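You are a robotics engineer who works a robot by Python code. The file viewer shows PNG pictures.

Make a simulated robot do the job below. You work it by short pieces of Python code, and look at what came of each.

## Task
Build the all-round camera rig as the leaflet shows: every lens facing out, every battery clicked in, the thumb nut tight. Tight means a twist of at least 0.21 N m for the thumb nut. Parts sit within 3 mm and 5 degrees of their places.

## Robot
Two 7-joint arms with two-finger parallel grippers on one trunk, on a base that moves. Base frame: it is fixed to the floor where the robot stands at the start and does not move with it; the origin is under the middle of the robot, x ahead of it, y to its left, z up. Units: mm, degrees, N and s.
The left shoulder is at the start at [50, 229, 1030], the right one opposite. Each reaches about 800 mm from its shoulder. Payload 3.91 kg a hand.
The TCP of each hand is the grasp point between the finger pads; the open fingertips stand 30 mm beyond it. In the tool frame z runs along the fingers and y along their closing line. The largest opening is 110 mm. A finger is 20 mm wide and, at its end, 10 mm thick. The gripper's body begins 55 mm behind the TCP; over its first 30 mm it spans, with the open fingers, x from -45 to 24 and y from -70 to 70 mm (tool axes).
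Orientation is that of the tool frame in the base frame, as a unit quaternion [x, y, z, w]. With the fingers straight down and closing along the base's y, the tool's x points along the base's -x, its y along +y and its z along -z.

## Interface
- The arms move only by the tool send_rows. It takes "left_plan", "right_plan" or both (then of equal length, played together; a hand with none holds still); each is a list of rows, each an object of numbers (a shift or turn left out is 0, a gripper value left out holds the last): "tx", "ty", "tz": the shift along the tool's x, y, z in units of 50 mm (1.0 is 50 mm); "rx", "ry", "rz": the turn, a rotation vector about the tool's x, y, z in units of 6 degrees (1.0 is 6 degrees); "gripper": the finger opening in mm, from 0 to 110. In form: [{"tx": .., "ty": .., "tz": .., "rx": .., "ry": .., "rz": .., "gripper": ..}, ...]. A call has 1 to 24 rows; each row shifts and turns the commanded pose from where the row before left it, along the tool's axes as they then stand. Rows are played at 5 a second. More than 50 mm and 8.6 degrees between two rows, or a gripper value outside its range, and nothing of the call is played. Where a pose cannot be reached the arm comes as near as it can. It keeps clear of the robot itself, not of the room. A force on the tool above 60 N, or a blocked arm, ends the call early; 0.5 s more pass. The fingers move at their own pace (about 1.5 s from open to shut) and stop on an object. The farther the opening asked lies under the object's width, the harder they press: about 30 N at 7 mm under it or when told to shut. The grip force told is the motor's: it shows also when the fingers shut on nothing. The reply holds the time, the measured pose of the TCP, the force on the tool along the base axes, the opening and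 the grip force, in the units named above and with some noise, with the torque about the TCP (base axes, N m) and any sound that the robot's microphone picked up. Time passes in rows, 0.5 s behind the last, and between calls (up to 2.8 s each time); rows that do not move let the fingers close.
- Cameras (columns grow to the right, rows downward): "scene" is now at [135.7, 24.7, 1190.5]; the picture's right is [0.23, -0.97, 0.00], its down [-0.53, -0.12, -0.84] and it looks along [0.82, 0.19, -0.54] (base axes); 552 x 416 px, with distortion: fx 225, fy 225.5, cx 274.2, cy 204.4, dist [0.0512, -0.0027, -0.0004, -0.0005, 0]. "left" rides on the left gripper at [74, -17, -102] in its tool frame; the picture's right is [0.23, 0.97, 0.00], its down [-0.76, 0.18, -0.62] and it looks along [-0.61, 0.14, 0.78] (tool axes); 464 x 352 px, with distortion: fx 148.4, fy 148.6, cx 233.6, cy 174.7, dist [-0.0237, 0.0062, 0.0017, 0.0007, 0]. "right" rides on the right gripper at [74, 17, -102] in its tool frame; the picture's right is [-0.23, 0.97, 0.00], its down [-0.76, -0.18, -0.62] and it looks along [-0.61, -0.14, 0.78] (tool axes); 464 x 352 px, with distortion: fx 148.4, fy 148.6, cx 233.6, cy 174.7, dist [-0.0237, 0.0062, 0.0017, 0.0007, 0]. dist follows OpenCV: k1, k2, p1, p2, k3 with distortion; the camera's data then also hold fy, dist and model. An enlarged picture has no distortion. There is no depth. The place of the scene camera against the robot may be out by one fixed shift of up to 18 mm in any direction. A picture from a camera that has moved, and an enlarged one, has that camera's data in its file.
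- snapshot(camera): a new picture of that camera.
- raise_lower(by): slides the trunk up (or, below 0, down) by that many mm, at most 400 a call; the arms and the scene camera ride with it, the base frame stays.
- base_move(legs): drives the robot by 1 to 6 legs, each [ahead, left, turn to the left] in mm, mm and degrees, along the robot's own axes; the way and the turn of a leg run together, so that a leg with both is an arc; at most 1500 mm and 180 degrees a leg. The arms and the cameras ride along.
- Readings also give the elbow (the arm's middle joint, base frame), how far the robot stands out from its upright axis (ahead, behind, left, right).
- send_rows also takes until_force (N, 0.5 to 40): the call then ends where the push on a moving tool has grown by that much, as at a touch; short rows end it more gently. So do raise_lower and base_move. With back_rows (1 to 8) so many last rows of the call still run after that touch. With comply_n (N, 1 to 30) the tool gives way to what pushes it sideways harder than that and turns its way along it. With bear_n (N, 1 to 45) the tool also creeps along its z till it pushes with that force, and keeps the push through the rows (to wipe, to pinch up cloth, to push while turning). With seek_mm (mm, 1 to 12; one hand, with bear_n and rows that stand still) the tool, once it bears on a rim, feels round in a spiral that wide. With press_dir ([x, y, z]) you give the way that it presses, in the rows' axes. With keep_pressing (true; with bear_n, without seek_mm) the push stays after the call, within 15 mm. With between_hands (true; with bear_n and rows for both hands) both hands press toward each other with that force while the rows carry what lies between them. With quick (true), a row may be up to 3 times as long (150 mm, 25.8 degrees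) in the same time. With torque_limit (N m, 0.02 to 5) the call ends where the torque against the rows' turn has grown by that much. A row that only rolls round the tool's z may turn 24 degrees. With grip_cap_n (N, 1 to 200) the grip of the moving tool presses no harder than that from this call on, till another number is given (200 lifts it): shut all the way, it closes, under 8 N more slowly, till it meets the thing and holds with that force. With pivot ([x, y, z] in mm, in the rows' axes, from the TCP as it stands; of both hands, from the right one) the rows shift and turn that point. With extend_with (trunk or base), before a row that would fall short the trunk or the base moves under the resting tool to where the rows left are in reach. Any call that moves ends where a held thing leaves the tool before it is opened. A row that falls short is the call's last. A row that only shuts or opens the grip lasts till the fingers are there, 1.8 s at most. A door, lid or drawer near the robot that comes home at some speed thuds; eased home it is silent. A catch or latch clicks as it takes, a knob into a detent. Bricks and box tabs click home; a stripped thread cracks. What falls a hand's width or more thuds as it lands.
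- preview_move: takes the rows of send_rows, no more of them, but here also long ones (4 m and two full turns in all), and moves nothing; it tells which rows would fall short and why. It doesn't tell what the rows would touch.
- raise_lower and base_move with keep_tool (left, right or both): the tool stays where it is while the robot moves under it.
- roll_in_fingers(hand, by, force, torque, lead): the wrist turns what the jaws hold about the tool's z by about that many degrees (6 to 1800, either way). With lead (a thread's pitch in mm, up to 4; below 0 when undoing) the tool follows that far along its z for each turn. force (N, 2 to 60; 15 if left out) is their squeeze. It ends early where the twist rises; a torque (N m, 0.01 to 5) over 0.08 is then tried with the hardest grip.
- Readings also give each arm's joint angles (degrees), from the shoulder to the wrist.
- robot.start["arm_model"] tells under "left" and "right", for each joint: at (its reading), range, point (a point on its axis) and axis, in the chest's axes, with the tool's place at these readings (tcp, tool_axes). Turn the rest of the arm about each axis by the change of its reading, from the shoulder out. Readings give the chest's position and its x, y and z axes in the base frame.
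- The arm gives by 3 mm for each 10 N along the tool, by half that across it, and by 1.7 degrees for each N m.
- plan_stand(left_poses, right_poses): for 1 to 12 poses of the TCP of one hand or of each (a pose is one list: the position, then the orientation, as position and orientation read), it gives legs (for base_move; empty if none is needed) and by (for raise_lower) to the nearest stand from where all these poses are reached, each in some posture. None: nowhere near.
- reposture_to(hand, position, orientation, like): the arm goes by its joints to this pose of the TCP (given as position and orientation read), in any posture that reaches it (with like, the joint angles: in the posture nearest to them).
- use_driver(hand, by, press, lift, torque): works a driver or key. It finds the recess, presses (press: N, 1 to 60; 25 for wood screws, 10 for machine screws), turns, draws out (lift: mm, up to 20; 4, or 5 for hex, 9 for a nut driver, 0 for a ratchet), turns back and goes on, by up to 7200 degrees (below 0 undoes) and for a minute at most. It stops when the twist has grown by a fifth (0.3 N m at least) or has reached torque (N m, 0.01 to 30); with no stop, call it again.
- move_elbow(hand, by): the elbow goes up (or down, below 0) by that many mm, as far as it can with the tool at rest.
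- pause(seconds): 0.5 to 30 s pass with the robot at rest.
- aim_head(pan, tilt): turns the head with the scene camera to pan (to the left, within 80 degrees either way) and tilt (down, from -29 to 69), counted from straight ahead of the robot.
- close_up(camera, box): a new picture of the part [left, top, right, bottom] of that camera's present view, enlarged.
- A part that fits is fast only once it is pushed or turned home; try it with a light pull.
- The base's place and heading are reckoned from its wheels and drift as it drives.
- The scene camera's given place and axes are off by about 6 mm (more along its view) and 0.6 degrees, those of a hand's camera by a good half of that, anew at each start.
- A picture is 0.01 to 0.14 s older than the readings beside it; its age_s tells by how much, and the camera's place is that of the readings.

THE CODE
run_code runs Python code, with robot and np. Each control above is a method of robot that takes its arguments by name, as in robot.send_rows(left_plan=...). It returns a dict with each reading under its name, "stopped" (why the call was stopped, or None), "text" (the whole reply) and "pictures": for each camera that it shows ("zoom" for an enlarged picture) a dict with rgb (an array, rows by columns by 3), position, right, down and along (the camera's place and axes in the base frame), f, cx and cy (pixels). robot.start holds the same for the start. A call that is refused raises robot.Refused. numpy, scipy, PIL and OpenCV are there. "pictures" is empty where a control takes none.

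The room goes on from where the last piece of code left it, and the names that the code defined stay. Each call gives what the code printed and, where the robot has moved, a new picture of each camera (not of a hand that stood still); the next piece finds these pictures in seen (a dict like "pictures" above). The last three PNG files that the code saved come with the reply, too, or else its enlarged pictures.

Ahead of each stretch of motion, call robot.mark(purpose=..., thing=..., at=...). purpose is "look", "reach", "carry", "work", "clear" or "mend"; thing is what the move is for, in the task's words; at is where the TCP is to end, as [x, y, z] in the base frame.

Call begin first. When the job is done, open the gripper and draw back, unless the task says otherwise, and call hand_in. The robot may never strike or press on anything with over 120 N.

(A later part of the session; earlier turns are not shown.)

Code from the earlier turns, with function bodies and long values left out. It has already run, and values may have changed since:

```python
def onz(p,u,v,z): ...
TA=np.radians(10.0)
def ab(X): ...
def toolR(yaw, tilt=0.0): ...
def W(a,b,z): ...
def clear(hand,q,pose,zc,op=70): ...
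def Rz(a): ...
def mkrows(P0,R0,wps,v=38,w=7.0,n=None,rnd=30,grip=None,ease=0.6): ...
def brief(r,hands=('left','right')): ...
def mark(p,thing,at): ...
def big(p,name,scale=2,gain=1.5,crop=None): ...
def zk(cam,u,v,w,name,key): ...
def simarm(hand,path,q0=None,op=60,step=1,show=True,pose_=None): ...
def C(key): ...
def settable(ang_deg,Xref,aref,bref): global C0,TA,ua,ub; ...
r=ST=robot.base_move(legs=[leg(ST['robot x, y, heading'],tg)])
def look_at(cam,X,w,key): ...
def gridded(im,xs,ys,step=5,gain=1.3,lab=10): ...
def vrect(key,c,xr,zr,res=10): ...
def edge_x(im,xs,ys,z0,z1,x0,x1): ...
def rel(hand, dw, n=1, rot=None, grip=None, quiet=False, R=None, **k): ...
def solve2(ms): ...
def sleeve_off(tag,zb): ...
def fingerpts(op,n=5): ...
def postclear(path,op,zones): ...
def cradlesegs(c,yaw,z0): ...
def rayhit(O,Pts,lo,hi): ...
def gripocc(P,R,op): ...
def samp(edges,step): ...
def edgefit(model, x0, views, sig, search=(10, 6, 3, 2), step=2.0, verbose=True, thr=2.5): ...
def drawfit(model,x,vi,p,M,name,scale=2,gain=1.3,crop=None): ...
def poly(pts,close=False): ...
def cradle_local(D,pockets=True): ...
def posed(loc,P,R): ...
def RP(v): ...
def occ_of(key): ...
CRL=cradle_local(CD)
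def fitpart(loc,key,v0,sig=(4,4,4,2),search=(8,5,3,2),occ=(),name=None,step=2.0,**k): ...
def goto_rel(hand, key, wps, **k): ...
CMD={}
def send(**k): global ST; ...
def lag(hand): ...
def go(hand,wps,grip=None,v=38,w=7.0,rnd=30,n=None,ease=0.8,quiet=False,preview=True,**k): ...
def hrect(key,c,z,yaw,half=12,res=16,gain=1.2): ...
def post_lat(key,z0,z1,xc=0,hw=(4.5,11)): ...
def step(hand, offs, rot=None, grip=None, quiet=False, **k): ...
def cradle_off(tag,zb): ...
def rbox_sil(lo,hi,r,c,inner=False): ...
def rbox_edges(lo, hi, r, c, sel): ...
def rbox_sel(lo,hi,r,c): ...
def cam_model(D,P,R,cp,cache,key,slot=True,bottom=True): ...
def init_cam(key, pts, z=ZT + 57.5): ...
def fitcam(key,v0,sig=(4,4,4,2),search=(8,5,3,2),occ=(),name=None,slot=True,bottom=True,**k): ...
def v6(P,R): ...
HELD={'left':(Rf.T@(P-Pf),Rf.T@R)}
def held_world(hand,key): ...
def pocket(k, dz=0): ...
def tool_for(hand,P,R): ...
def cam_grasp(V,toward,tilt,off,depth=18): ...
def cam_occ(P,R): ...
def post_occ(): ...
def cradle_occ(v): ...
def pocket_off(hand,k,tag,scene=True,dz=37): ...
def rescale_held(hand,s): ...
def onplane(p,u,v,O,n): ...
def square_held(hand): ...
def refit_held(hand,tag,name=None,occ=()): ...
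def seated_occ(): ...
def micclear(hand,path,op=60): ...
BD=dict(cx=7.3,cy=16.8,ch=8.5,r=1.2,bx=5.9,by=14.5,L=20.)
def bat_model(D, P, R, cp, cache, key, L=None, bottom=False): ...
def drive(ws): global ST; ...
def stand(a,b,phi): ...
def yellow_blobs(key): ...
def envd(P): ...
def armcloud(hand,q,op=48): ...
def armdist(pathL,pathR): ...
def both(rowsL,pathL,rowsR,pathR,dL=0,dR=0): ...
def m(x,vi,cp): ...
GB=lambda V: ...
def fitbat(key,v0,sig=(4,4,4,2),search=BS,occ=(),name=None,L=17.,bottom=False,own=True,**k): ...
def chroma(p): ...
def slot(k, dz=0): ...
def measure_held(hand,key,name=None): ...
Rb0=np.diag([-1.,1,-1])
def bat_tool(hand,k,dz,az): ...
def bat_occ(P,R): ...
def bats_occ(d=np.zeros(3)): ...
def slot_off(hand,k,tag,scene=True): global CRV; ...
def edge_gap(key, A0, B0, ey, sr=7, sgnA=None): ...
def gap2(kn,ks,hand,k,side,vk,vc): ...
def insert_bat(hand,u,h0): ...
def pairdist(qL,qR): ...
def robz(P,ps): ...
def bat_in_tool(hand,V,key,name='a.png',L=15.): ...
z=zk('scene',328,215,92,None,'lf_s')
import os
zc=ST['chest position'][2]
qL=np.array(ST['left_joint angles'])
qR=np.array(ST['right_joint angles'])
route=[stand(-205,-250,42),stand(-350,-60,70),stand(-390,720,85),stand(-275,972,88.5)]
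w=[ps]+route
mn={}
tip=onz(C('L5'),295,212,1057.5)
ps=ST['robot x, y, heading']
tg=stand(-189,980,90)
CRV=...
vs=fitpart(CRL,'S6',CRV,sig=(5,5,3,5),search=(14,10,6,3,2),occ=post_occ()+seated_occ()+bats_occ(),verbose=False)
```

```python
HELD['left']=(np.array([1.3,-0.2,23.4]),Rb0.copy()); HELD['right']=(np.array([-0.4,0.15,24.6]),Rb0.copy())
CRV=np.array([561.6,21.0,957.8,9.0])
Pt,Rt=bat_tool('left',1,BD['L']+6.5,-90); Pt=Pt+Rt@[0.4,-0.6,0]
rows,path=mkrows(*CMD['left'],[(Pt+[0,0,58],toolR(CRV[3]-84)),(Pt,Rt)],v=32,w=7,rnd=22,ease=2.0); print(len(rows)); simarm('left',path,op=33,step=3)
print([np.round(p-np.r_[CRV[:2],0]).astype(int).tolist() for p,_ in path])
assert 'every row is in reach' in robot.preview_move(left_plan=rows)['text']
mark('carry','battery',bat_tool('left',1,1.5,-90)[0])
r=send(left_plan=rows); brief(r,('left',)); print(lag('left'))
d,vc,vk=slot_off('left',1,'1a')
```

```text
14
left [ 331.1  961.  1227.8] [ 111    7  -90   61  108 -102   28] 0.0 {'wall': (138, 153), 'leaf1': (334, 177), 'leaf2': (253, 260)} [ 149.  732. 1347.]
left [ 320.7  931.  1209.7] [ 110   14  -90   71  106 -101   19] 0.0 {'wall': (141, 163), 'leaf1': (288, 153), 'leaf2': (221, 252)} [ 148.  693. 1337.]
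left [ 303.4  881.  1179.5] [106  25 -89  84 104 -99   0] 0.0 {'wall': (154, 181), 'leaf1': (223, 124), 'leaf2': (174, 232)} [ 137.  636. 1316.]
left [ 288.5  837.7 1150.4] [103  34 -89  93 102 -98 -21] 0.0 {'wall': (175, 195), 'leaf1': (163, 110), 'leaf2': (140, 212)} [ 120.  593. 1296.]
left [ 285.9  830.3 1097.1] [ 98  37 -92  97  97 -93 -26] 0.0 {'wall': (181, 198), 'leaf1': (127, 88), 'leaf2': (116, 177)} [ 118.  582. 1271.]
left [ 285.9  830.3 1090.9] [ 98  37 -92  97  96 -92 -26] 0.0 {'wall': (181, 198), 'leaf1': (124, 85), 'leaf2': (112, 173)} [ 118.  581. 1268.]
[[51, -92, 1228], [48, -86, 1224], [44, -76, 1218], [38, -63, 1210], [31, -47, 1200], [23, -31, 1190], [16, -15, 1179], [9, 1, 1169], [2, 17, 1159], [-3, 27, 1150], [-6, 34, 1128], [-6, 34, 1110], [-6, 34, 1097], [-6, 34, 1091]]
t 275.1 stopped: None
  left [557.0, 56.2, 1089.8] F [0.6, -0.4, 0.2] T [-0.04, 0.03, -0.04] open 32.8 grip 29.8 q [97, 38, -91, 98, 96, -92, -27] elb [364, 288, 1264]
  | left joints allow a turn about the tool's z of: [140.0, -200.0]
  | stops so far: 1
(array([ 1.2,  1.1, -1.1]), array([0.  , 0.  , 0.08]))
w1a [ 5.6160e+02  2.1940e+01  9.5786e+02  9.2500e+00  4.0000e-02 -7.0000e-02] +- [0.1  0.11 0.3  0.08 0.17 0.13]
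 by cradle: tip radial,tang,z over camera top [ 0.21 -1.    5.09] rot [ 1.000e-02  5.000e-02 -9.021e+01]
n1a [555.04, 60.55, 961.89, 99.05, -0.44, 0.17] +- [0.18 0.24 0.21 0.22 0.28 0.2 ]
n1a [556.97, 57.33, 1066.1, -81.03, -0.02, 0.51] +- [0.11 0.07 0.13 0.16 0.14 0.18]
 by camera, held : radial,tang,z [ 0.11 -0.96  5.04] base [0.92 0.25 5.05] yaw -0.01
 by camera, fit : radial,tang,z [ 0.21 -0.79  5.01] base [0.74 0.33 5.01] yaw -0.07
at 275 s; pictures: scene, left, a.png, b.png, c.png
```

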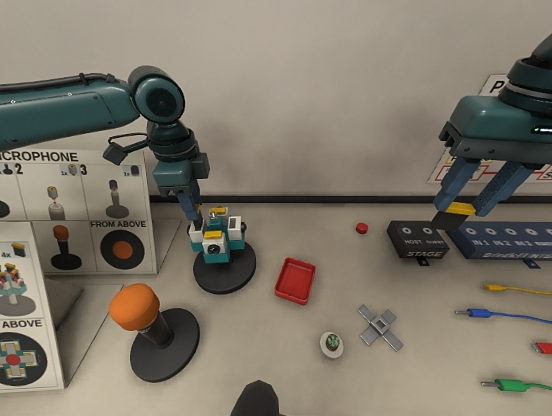

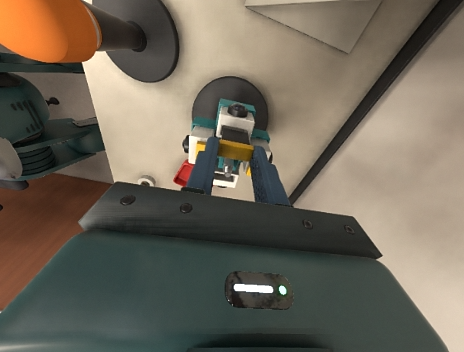

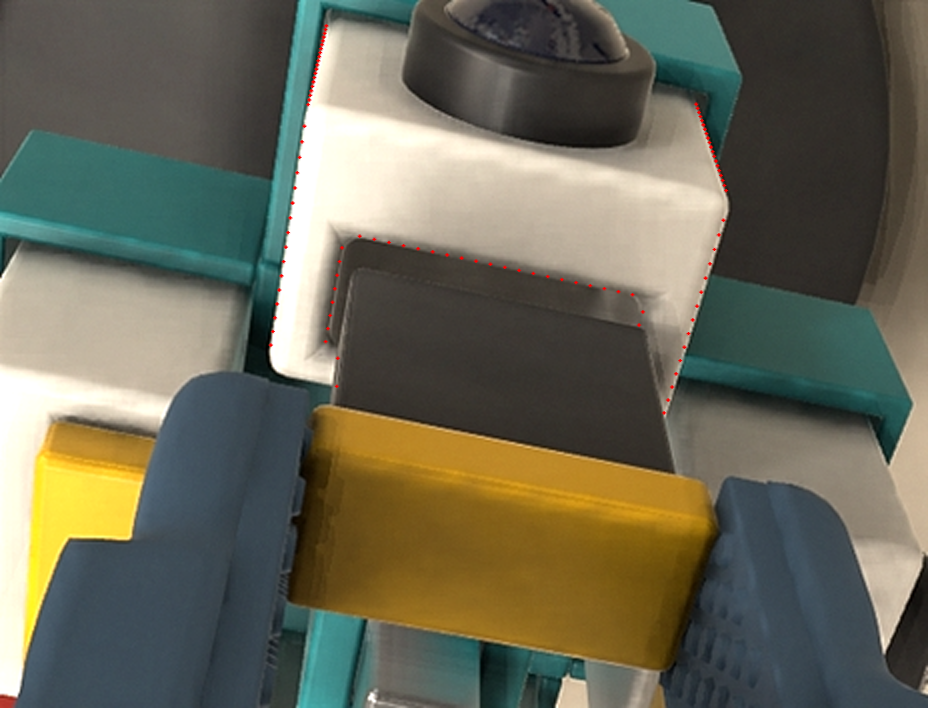

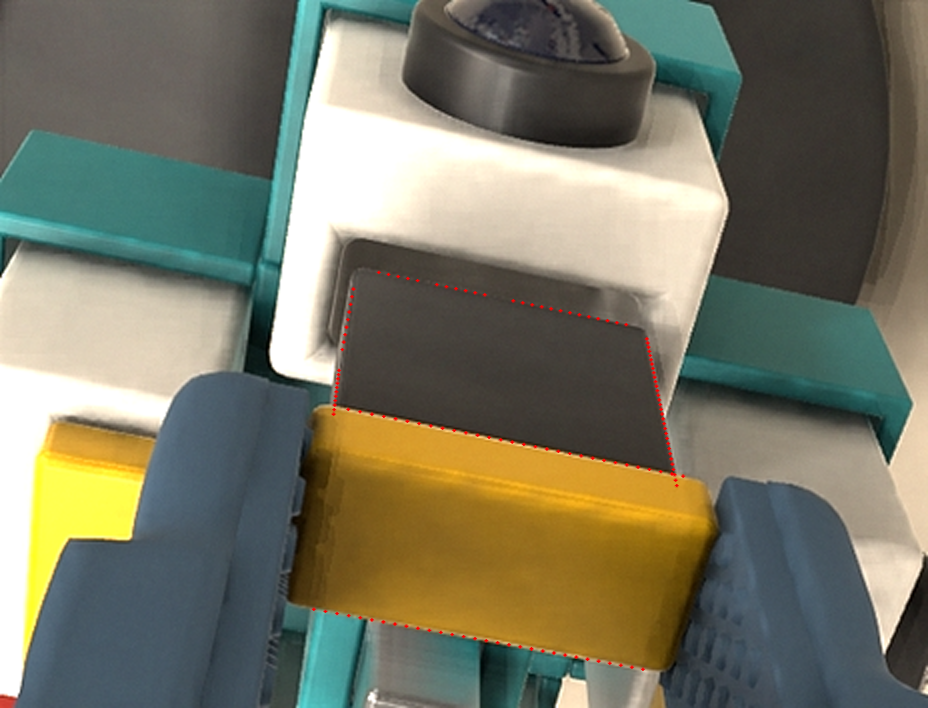

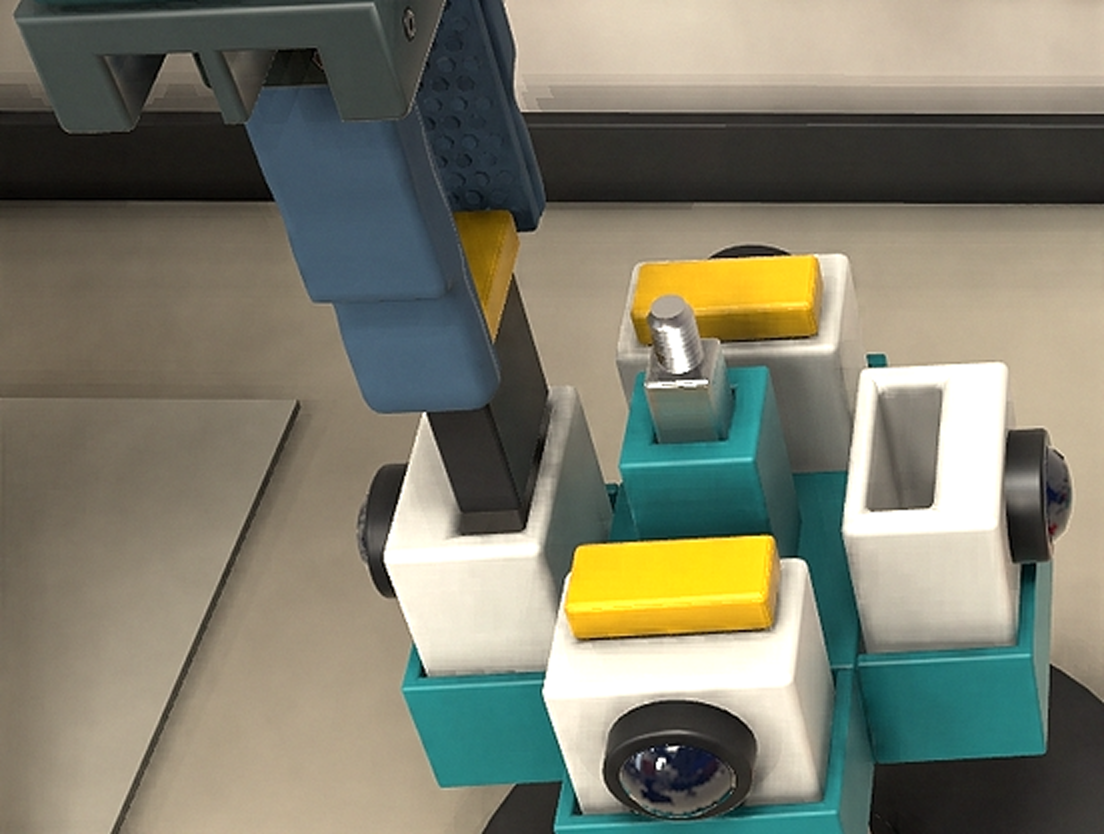

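```python
mark('work','battery',bat_tool('left',1,1.5,-90)[0])
r=insert_bat('left',np.array([-0.6,0.85,0]),5.05)
```

```text
t 277.0 stopped: None
  left [554.4, 55.8, 1067.0] F [0.9, 0.3, 2.6] T [0.0, -0.02, 0.03] open 32.8 grip 30.5 q [95, 38, -92, 98, 94, -90, -26] elb [370, 289, 1257]
  | left joints allow a turn about the tool's z of: [140.0, -200.0]
  | stops so far: 1
  lag [0. 0. 0.] [0. 0. 0.]
depth 17.7
t 278.6 stopped: None
  left [555.8, 57.1, 1051.8] F [-0.7, 1.4, 10.7] T [0.05, 0.06, 0.03] open 32.8 grip 29.6 q [93, 38, -93, 98, 92, -89, -26] elb [368, 294, 1248]
  | left joints allow a turn about the tool's z of: [140.0, -200.0]
  | heard: snap
  | stops so far: 1
  lag [0. 0. 0.] [0. 0. 0.]
depth 33.0 aim z 1047.4
at 279 s; pictures: scene, left
```

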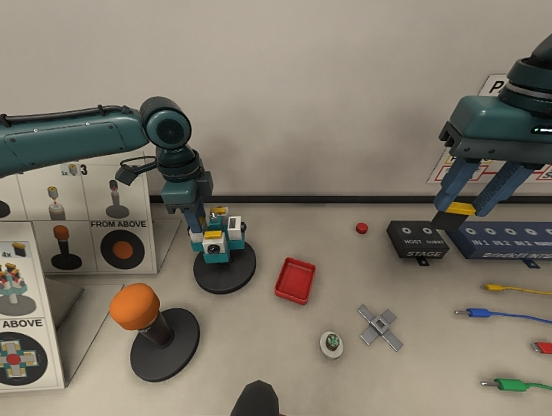

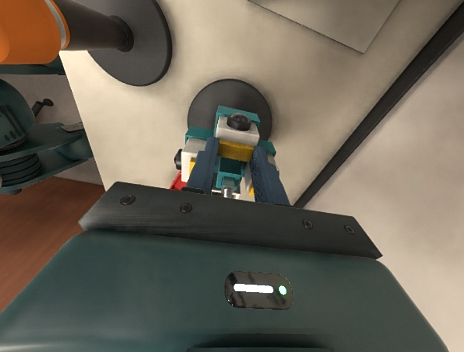

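```python
BATS=[0,2,1]; ps=ST['robot x, y, heading']
Pm,Rm=CMD['left']; CMD['left']=(np.r_[Pm[:2],1047.4],Rm)
P1=Pm.copy(); P1[2]=1052.4
PARK=robz([415,345,1210],ps)
rl,pl=mkrows(P1,Rm,[(P1+[0,0,55],Rm),(PARK,toolR(ps[2]-65))],v=38,rnd=30,ease=1.5)
Pt,Rt=bat_tool('right',3,BD['L']+6.5,90); Pt=Pt+Rt@[0.4,0.3,0]
rr,pr=mkrows(*CMD['right'],[(Pt+Rz(CRV[3])@[-6,-30,45],toolR(CRV[3]+84)),(Pt+[0,0,20],Rt),(Pt,Rt)],v=36,w=7.6,rnd=30,ease=1.8)
def _both(dR):
    return both(rl,pl,rr,pr,0,dR)
a,b,dist=_both(0); print(len(a),dist); simarm('left',pl,op=46,step=3); simarm('right',pr,op=33,step=4)
print([np.round(p-np.r_[CRV[:2],0]).astype(int).tolist() for p,_ in pr])
assert min(dist)>55
mark('clear','battery',P1)
r=send(left_plan=[dict(tz=-5/50),dict(gripper=46.)]); brief(r,('left',)); print(lag('left'))
assert r['left_opening']>40
pv=robot.preview_move(left_plan=a,right_plan=b)['text']; assert 'every row is in reach' in pv, pv
mark('carry','battery',bat_tool('right',3,1.5,90)[0])
r=send(left_plan=a,right_plan=b); brief(r); print(lag('right'))
d,vc,vk=slot_off('right',3,'3a')
```

```text
19 [291, 278, 265, 264, 263, 264, 266, 269, 268, 261, 248, 231, 214, 199, 194, 176, 165, 163, 164]
left [ 286.1  828.3 1061.1] [ 94  37 -92  98  93 -90 -26] 0.0 {'wall': (181, 199), 'leaf1': (116, 70), 'leaf2': (99, 155)} [ 118.  578. 1251.]
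left [ 276.2  796.7 1124.1] [100  42 -89  99  99 -96 -25] 0.0 {'wall': (189, 208), 'leaf1': (112, 102), 'leaf2': (102, 184)} [  98.  557. 1277.]
left [ 248.6  708.3 1171. ] [ 106   56  -87  103  102 -104  -25] 0.0 {'wall': (211, 236), 'leaf1': (89, 143), 'leaf2': (104, 213)} [  41.  504. 1285.]
left [ 227.8  641.9 1206.1] [ 110   65  -85  102  104 -111  -26] 0.0 {'wall': (230, 256), 'leaf1': (52, 171), 'leaf2': (137, 253)} [   0.  479. 1286.]
left [ 225.5  634.6 1210. ] [ 111   66  -85  101  104 -111  -26] 0.0 {'wall': (232, 258), 'leaf1': (53, 173), 'leaf2': (141, 257)} [  -4.  477. 1286.]
right [ 178.2 1230.5 1199.8] [ 111   61  -84  117  111 -106   71] 0.0 {'wall': (307, 307), 'leaf1': (545, 592), 'leaf2': (520, 581)} [  20. 1470. 1296.]
right [ 202.6 1163.2 1185.7] [ 108   48  -84  113  109 -103   56] 0.0 {'wall': (281, 282), 'leaf1': (475, 535), 'leaf2': (441, 510)} [  75. 1426. 1303.]
right [ 235.7 1072.2 1166.6] [ 104   31  -84  102  104 -100   32] 0.0 {'wall': (225, 248), 'leaf1': (377, 447), 'leaf2': (358, 414)} [ 132. 1349. 1300.]
right [ 268.8  981.2 1147.5] [101  13 -85  85 100 -98   2] 0.0 {'wall': (191, 215), 'leaf1': (301, 363), 'leaf2': (282, 321)} [ 164. 1259. 1291.]
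right [ 290.3  905.7 1114. ] [ 97  -2 -87  67  96 -95 -24] 0.0 {'wall': (178, 194), 'leaf1': (245, 289), 'leaf2': (176, 237)} [ 169. 1179. 1274.]
right [ 290.9  900.9 1092.1] [ 95  -2 -88  67  94 -93 -24] 0.0 {'wall': (178, 193), 'leaf1': (239, 275), 'leaf2': (168, 221)} [ 170. 1175. 1263.]
[[-77, -374, 1200], [-74, -364, 1198], [-70, -349, 1195], [-65, -328, 1190], [-59, -305, 1186], [-53, -282, 1181], [-46, -258, 1176], [-40, -235, 1171], [-34, -211, 1167], [-28, -188, 1162], [-22, -165, 1157], [-15, -141, 1152], [-9, -118, 1148], [-3, -94, 1143], [0, -81, 1139], [4, -58, 1129], [5, -41, 1114], [6, -36, 1100], [6, -36, 1092]]
t 279.3 stopped: None
  left [555.9, 57.5, 1051.6] F [0.2, -0.1, 0.0] T [-0.01, -0.03, 0.0] open 45.9 grip 0.0 q [93, 39, -93, 99, 92, -89, -26] elb [363, 293, 1248]
  | left joints allow a turn about the tool's z of: [140.0, -200.0]
  | stops so far: 1
(array([ 0.1,  0.4, -0.8]), array([0., 0., 0.]))
t 283.5 stopped: None
  left [478.1, 242.4, 1211.2] F [-0.5, 0.4, -0.2] T [-0.01, 0.03, -0.01] open 45.9 grip 0.0 q [112, 67, -86, 102, 104, -111, -27] elb [233, 379, 1293]
  right [567.0, -14.0, 1089.1] F [0.4, 0.5, -0.7] T [0.01, 0.01, -0.01] open 33.1 grip 30.1 q [94, -4, -87, 67, 92, -94, -23] elb [474, -299, 1261]
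  | left joints allow a turn about the tool's z of: [140.0, -200.0]
  | right joints allow a turn about the tool's z of: [200.0, -140.0]
  | stops so far: 1
(array([-0.1,  0.8, -3. ]), array([-0.14, -0.34, -0.08]))
w3a [ 5.6221e+02  2.1390e+01  9.5798e+02  9.1500e+00  9.0000e-02 -2.4000e-01] +- [0.1  0.13 0.33 0.09 0.17 0.14]
 by cradle: tip radial,tang,z over camera top [ 0.44 -0.54  3.75] rot [-6.600e-01 -6.000e-02  8.972e+01]
n3a [568.85, -17.42, 962.06, -80.55, 0.29, 0.15] +- [0.16 0.27 0.22 0.25 0.3  0.21]
n3a [566.8, -14.0, 1064.89, 98.84, -0.17, -0.73] +- [0.11 0.08 0.13 0.16 0.14 0.19]
 by camera, held : radial,tang,z [ 0.3  -1.28  3.62] base [-1.23 -0.5   3.61] yaw -0.58
 by camera, fit : radial,tang,z [ 0.25 -1.02  3.64] base [-0.98 -0.41  3.64] yaw -0.61
at 284 s; pictures: scene, right, left, a.png, b.png, c.png
```

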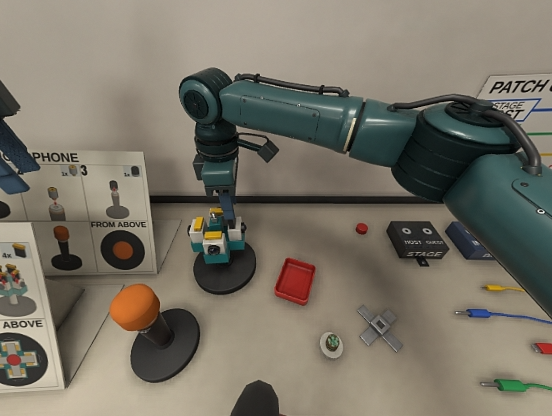

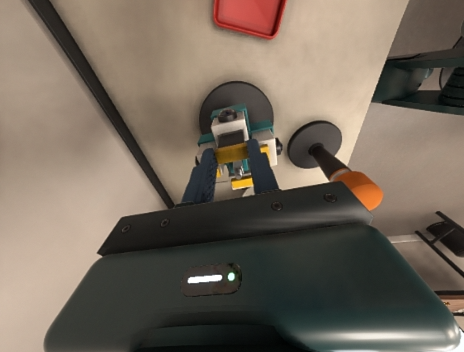

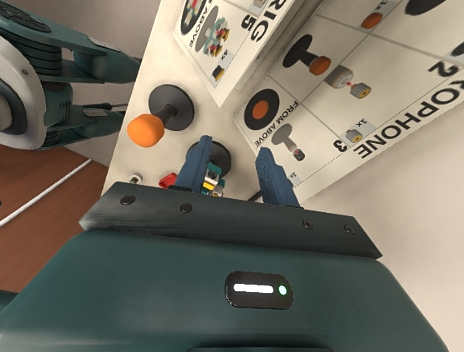

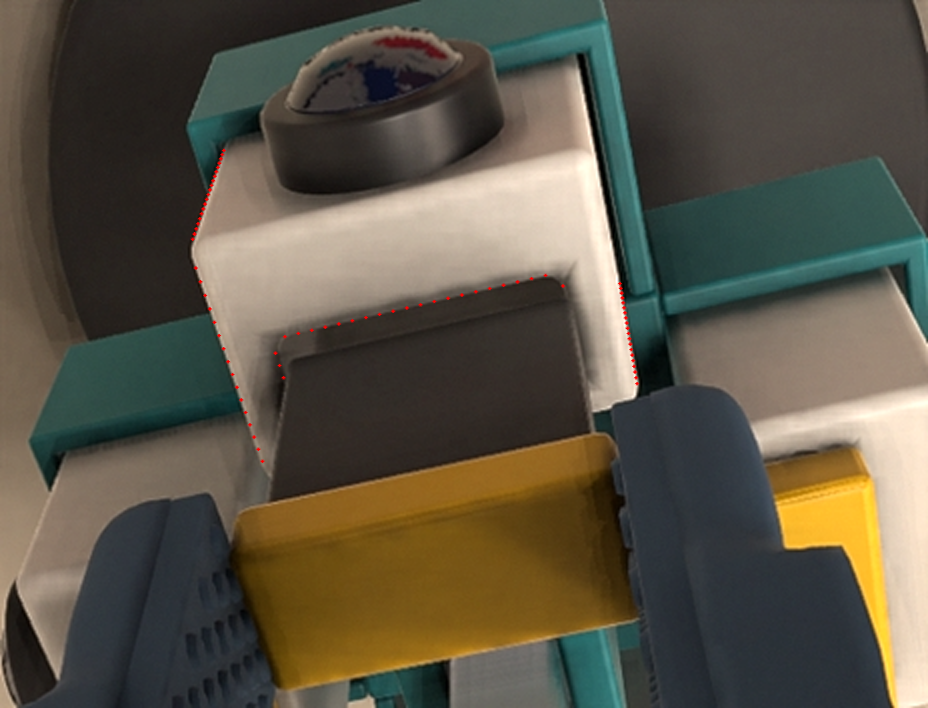

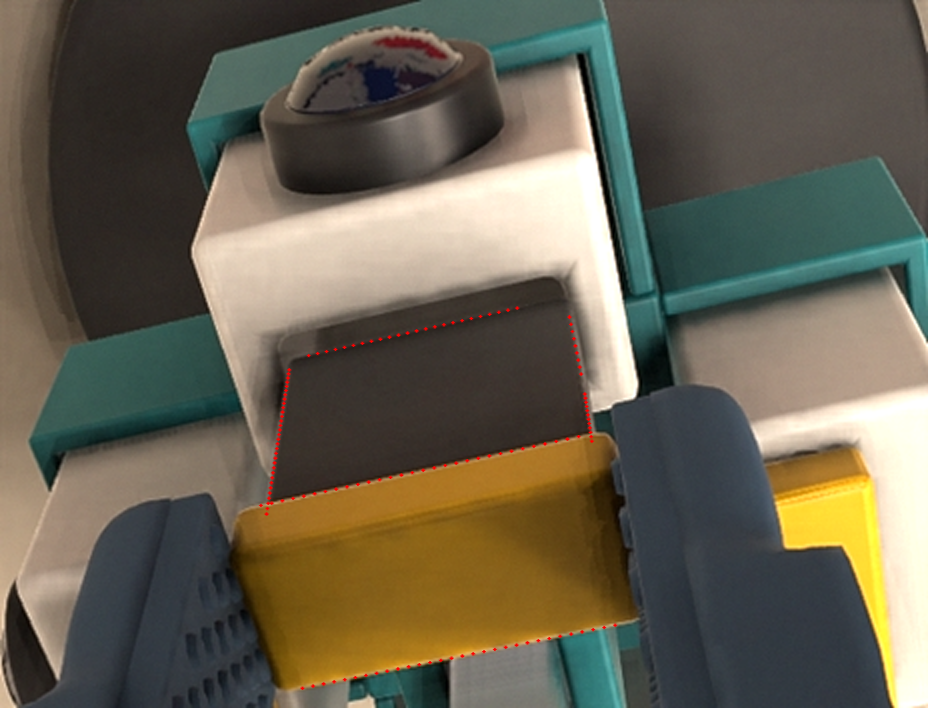

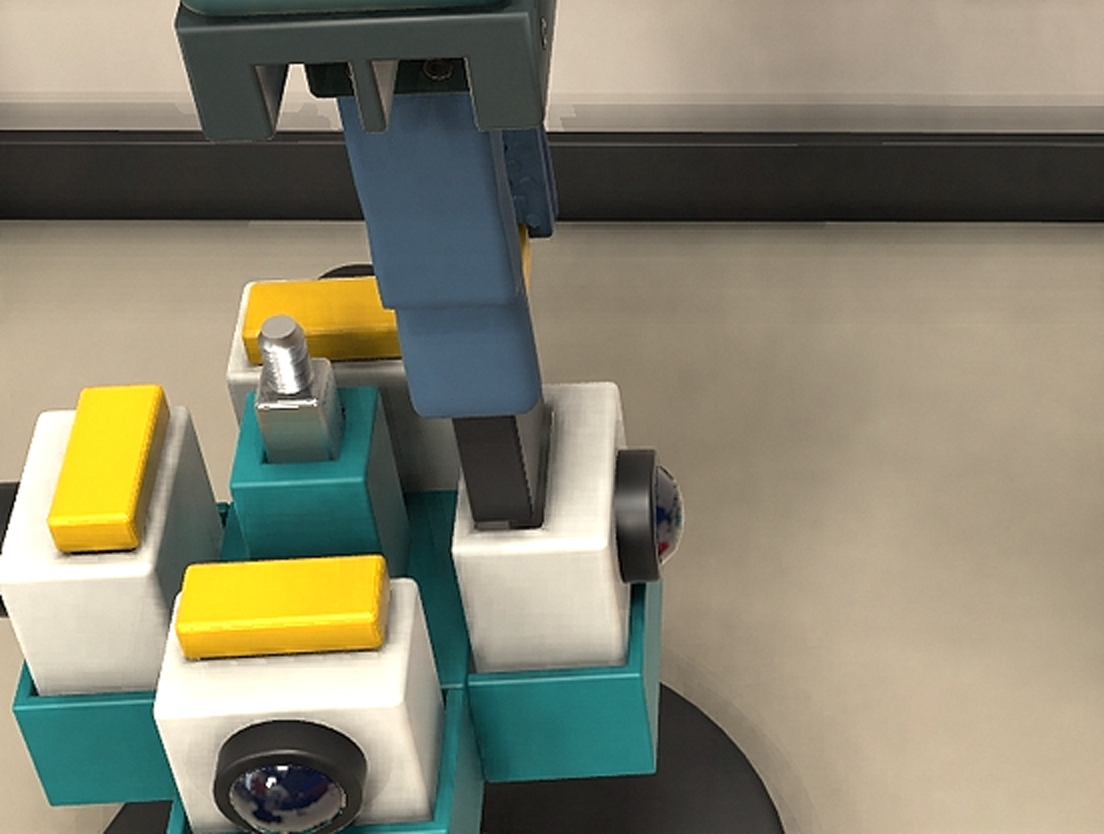

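```python
mark('work','battery',bat_tool('right',3,1.5,90)[0])
r=insert_bat('right',np.array([1.0,-0.2,0]),3.65)
```

```text
t 285.4 stopped: None
  right [567.5, -13.7, 1067.8] F [0.0, -0.3, 3.9] T [-0.01, -0.03, 0.02] open 33.1 grip 30.1 q [92, -4, -88, 67, 91, -92, -23] elb [474, -302, 1245]
  | right joints allow a turn about the tool's z of: [190.0, -140.0]
  | stops so far: 1
  lag [0. 0. 0.] [0. 0. 0.]
depth 17.6
t 287.1 stopped: None
  right [566.7, -14.2, 1054.4] F [1.1, -0.9, 14.7] T [-0.07, 0.08, 0.01] open 33.1 grip 30.1 q [90, -3, -89, 67, 90, -91, -23] elb [473, -298, 1237]
  | right joints allow a turn about the tool's z of: [190.0, -140.0]
  | heard: snap
  | stops so far: 1
  lag [0. 0. 0.] [0. 0. 0.]
depth 31.0 aim z 1048.0
at 287 s; pictures: scene, right
```

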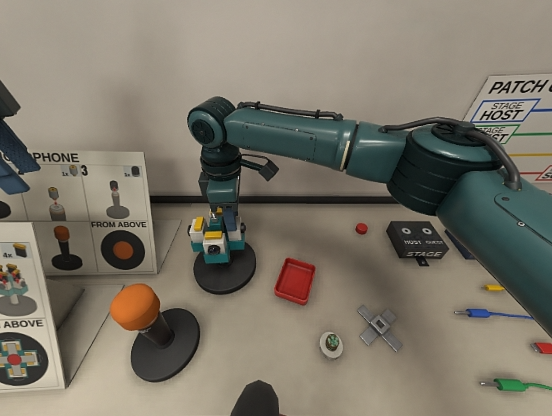

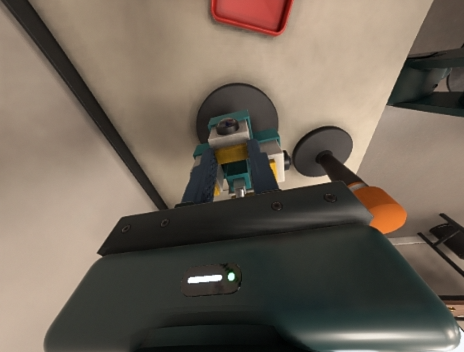

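```python
BATS=[0,2,1,3]
z=zk('scene',380,328,92,None,'X1'); big(C('X1'),'a.png',gain=1.3)
z=zk('scene',362,228,46,None,'N1'); big(C('N1'),'b.png',gain=1.3)
look_at('right',slot(3,-8)[0],78,'n3b'); big(C('n3b'),'c.png')
print(CRL[1])
```

```text
[([-11.709384374344483, -11.709384374344483, 0], [11.709384374344483, 11.709384374344483, 71.0996575475405]), ([-56.75296849039964, -24.30291625145849, 0], [56.75296849039964, 24.30291625145849, 29.087457946606254]), ([-24.30291625145849, -56.75296849039964, 0], [24.30291625145849, 56.75296849039964, 29.087457946606254])]
at 287 s; pictures: a.png, b.png, c.png
```

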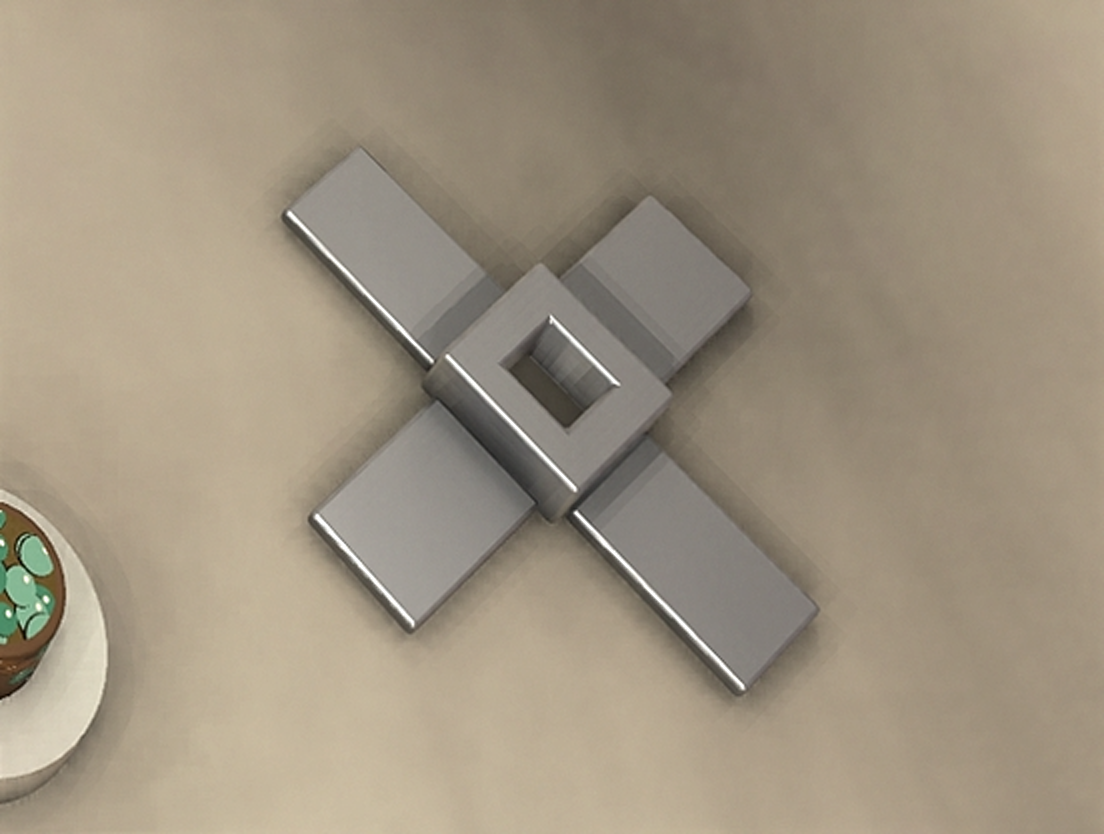

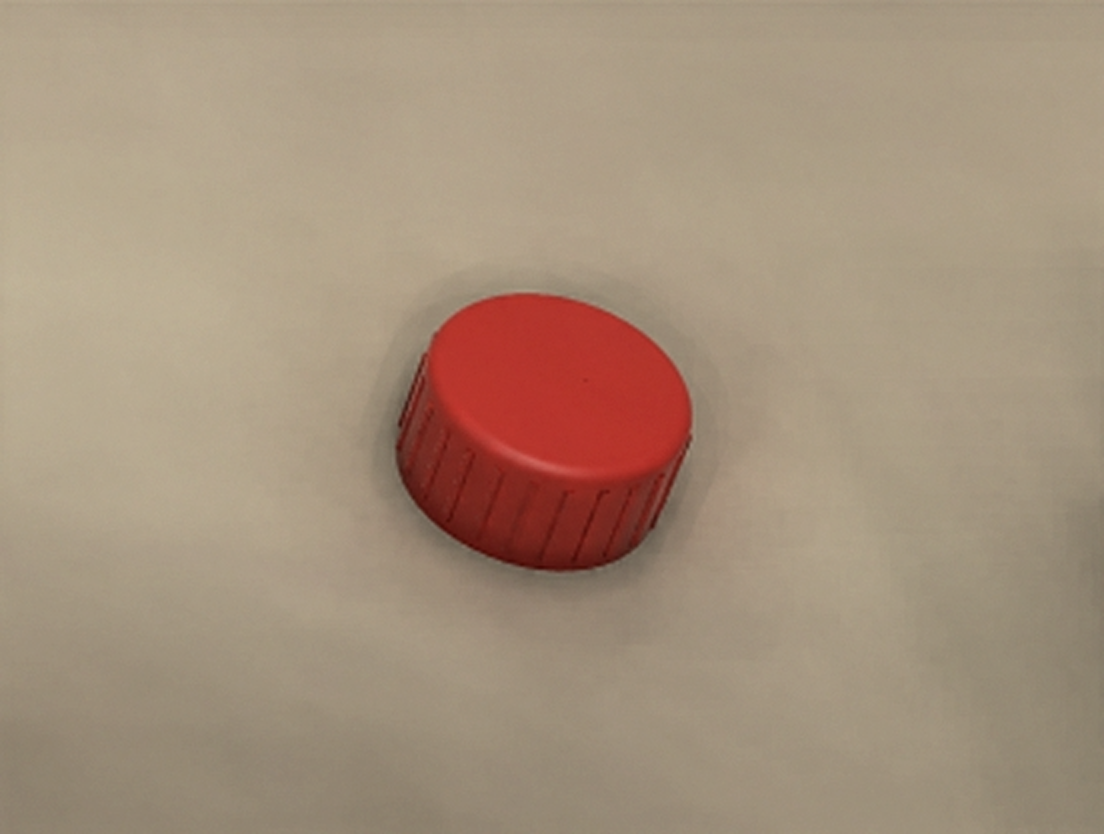

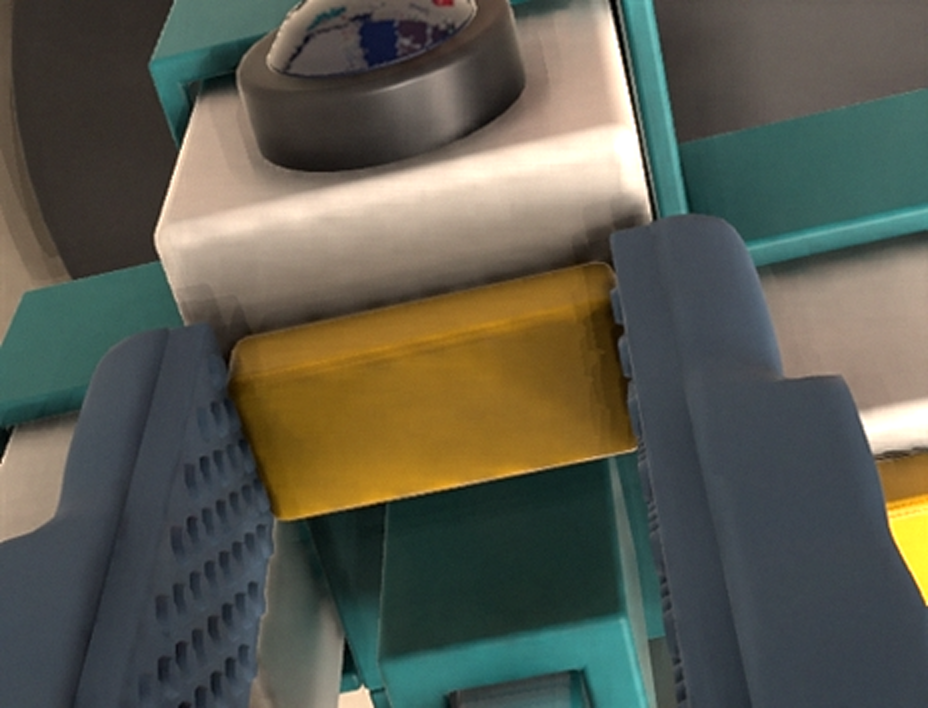

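```python
p=C('X1'); ZT=860.
f=lambda u,v:((u+.5)/2-.5,(v+.5)/2-.5)
arm=np.array([onz(p,*f(u,v),ZT+3.5) for u,v in [(285,212),(361,147),(651,195),(752,291),(819,608),(742,690),(412,628),(311,516)]])
c=arm.mean(0); print('arms centre',c,[np.linalg.norm(arm[i]-arm[i+1]).round(1) for i in (0,2,4,6)],np.linalg.norm((arm[0]+arm[1]-arm[4]-arm[5])/2),np.linalg.norm((arm[2]+arm[3]-arm[6]-arm[7])/2))
d=(arm[2]+arm[3]-arm[6]-arm[7]); yaw=np.degrees(np.arctan2(d[1],d[0])); print(yaw)
for h in (12,14,16,18):
    bo=np.array([onz(p,*f(u,v),ZT+h) for u,v in [(443,354),(541,263),(672,394),(577,495)]]); print(h,(bo.mean(0)-c).round(2),np.linalg.norm(bo-np.roll(bo,1,0),axis=1).round(1))
def cross_loc(D):
    B,Hb,w,L,t,h=D['B'],D['Hb'],D['w'],D['L'],D['t'],D['h']; E=[]
    E+=poly([[-B,-B,Hb],[B,-B,Hb],[B,B,Hb],[-B,B,Hb]],True)+poly([[-h,-h,Hb],[h,-h,Hb],[h,h,Hb],[-h,h,Hb]],True)
    for k in range(4):
        R=Rz(90*k); A=poly([[B,-w,t],[L,-w,t],[L,w,t],[B,w,t]])+poly([[B,-w,0],[L,-w,0],[L,w,0],[B,w,0]])+[(np.array([B,B,0.]),np.array([B,B,Hb]))]
        E+=[(R@a,R@b) for a,b in A]
    return np.array(E),[([-B,-B,0],[B,B,Hb]),([-L,-w,0],[L,w,t]),([-w,-L,0],[w,L,t])]
XK=['B','Hb','w','L','t','h']
def mX(x,vi,cp): return posed(cross_loc(dict(zip(XK,x[4:]))),*RP(x[:4]))
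x,sd,M=edgefit(mX,[c[0],c[1],ZT,yaw,11.7,16,9,43,3.5,6.6],[(p,[])],[2,2,.01,2,1,2,1,2,1,1],search=(5,3,2,2),step=1.5)
print(x.round(2),sd.round(2)); drawfit(mX,x,0,p,M,'a.png'); XV=x[:4].copy(); XD=dict(zip(XK,x[4:])); print(ab(XV))
# nut
q=C('N1')
for h in (15,17,19):
    top=np.array([onz(q,*f(u,v),ZT+h) for u,v in [(428,362),(692,412),(530,293),(590,480)]]); print(h,top.mean(0).round(1),np.linalg.norm(top[0]-top[1]).round(1),np.linalg.norm(top[2]-top[3]).round(1))
```

```text
arms centre [ 446.27233848 -334.6719068   863.5       ] [np.float64(21.3), np.float64(20.9), np.float64(21.3), np.float64(20.8)] 94.24598249790687 95.03151088919466
-49.88521044285067
12 [ 1.02 -1.06  8.5 ] [27.5 27.2 26.8 27.3]
14 [ 0.18 -0.26 10.5 ] [27.3 27.1 26.7 27.2]
16 [-0.67  0.54 12.5 ] [27.2 27.  26.6 27.1]
18 [-1.52  1.34 14.5 ] [27.1 26.9 26.5 27. ]
n [443] rms 0.48
[ 447.23 -335.69  860.    -50.1    13.29   13.04   10.23   47.11    2.
    7.01] [0.06 0.05 0.   0.05 0.05 0.16 0.03 0.05 0.13 0.07]
[ 142.6 1209.7  860. ]
15 [ 722.3 -354.5  875. ] 31.7 31.8
17 [ 720.4 -353.6  877. ] 31.6 31.7
19 [ 718.4 -352.7  879. ] 31.4 31.6
at 287 s; pictures: a.png
```

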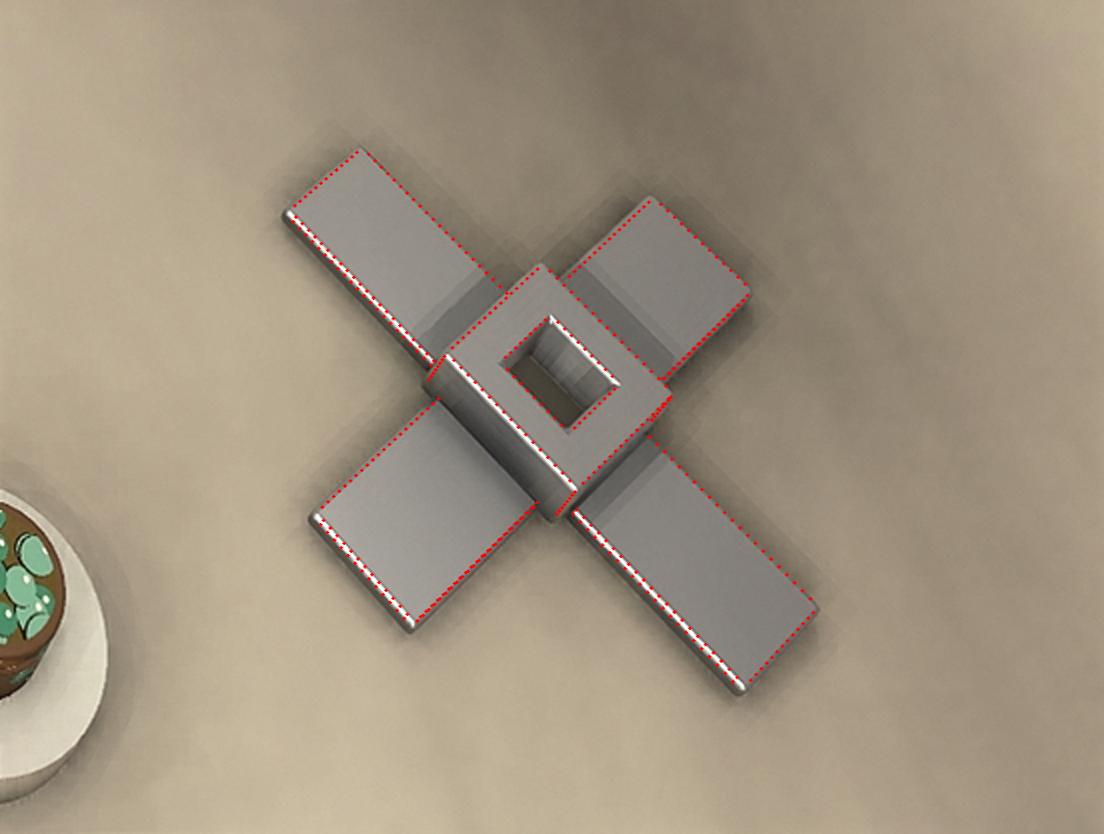

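```python
XD=dict(B=13.5,Hb=15.,w=10.5,L=47.3,t=4.,h=6.9); XV=np.array([447.0,-337.0,860.,39.9])
Pm,Rm=CMD['right']; CMD['right']=(np.r_[Pm[:2],1048.0],Rm)
P1=np.r_[Pm[:2],1054.2]
HX=XV[:3]+[0,0,37+22]; Rg=toolR(XV[3])
rr,pr=mkrows(P1,Rm,[(P1+[0,0,45],Rm),(HX+[15,45,55],toolR(XV[3]+5)),(HX,Rg)],v=40,w=7.5,rnd=35,ease=1.6)
print(len(rr)); simarm('right',pr,op=48,step=3); print([np.round(p-np.r_[CRV[:2],0]).astype(int).tolist() for p,_ in pr])
print(postclear(pr,48,[(66,1030),(8,1058)]))
mark('clear','battery',P1)
r=send(right_plan=[dict(tz=-6.2/50),dict(gripper=48.)]); brief(r,('right',)); print(lag('right'))
assert r['right_opening']>42
pv=robot.preview_move(right_plan=rr)['text']; assert 'every row is in reach' in pv, pv
mark('reach','cross clamp',XV[:3]+[0,0,37])
r=send(right_plan=rr); brief(r,('right',)); print(lag('right'))
look_at('right',XV[:3]+[0,0,8],130,'X2'); big(C('X2'),'a.png',gain=1.1)
look_at('scene',CRV[:3]+[0,0,50],92,'s4'); big(C('s4'),'b.png')
```

```text
15
right [ 290.5  900.2 1063.2] [ 91  -2 -88  68  90 -92 -23] 0.0 {'wall': (178, 195), 'leaf1': (238, 262), 'leaf2': (165, 208)} [ 172. 1177. 1242.]
right [ 271.5  939.5 1080.8] [ 93   6 -87  81  92 -94 -11] 0.0 {'wall': (196, 214), 'leaf1': (265, 297), 'leaf2': (217, 254)} [ 173. 1223. 1250.]
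right [ 225.9 1033.8 1036.6] [ 88  26 -90 105  88 -90  13] 0.0 {'wall': (232, 259), 'leaf1': (339, 364), 'leaf2': (326, 338)} [ 151. 1325. 1227.]
right [ 180.3 1128.   992.5] [ 83  45 -93 122  82 -86  29] 0.0 {'wall': (278, 304), 'leaf1': (421, 448), 'leaf2': (399, 432)} [  94. 1415. 1207.]
right [ 149.3 1194.8  939.5] [ 77  59 -98 128  73 -79  34] 0.0 {'wall': (314, 335), 'leaf1': (485, 512), 'leaf2': (454, 494)} [  34. 1465. 1192.]
right [ 142.3 1210.9  919. ] [  74   62 -100  127   69  -76   34] 0.0 {'wall': (322, 342), 'leaf1': (501, 528), 'leaf2': (467, 508)} [  20. 1474. 1187.]
[[5, -35, 1063], [5, -36, 1081], [-1, -52, 1090], [-10, -76, 1081], [-23, -109, 1066], [-35, -141, 1051], [-47, -174, 1037], [-60, -207, 1022], [-72, -239, 1007], [-84, -272, 992], [-94, -298, 979], [-103, -324, 959], [-109, -341, 939], [-113, -352, 926], [-115, -358, 919]]
[3, 21, 30, 21, 35, 71, 93, 112, 136, 159, 179, 204, 220, 231, 236]
t 287.9 stopped: None
  right [566.1, -14.0, 1053.6] F [0.5, 0.7, 0.5] T [0.01, 0.01, 0.0] open 47.9 grip 0.1 q [90, -3, -89, 67, 90, -91, -23] elb [476, -299, 1236]
  | right joints allow a turn about the tool's z of: [190.0, -140.0]
  | stops so far: 1
(array([-0.6,  0.2, -0.6]), array([-0.04,  0.48,  0.  ]))
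t 291.4 stopped: None
  right [447.1, -337.4, 919.0] F [0.7, 0.8, -0.2] T [-0.01, -0.01, -0.02] open 47.9 grip 0.1 q [73, 61, -98, 127, 70, -77, 34] elb [350, -612, 1184]
  | right joints allow a turn about the tool's z of: [140.0, -210.0]
  | stops so far: 1
(array([ 0.1, -0.4,  0. ]), array([-0.16,  0.43,  0.09]))
at 291 s; pictures: scene, right, a.png, b.png
```

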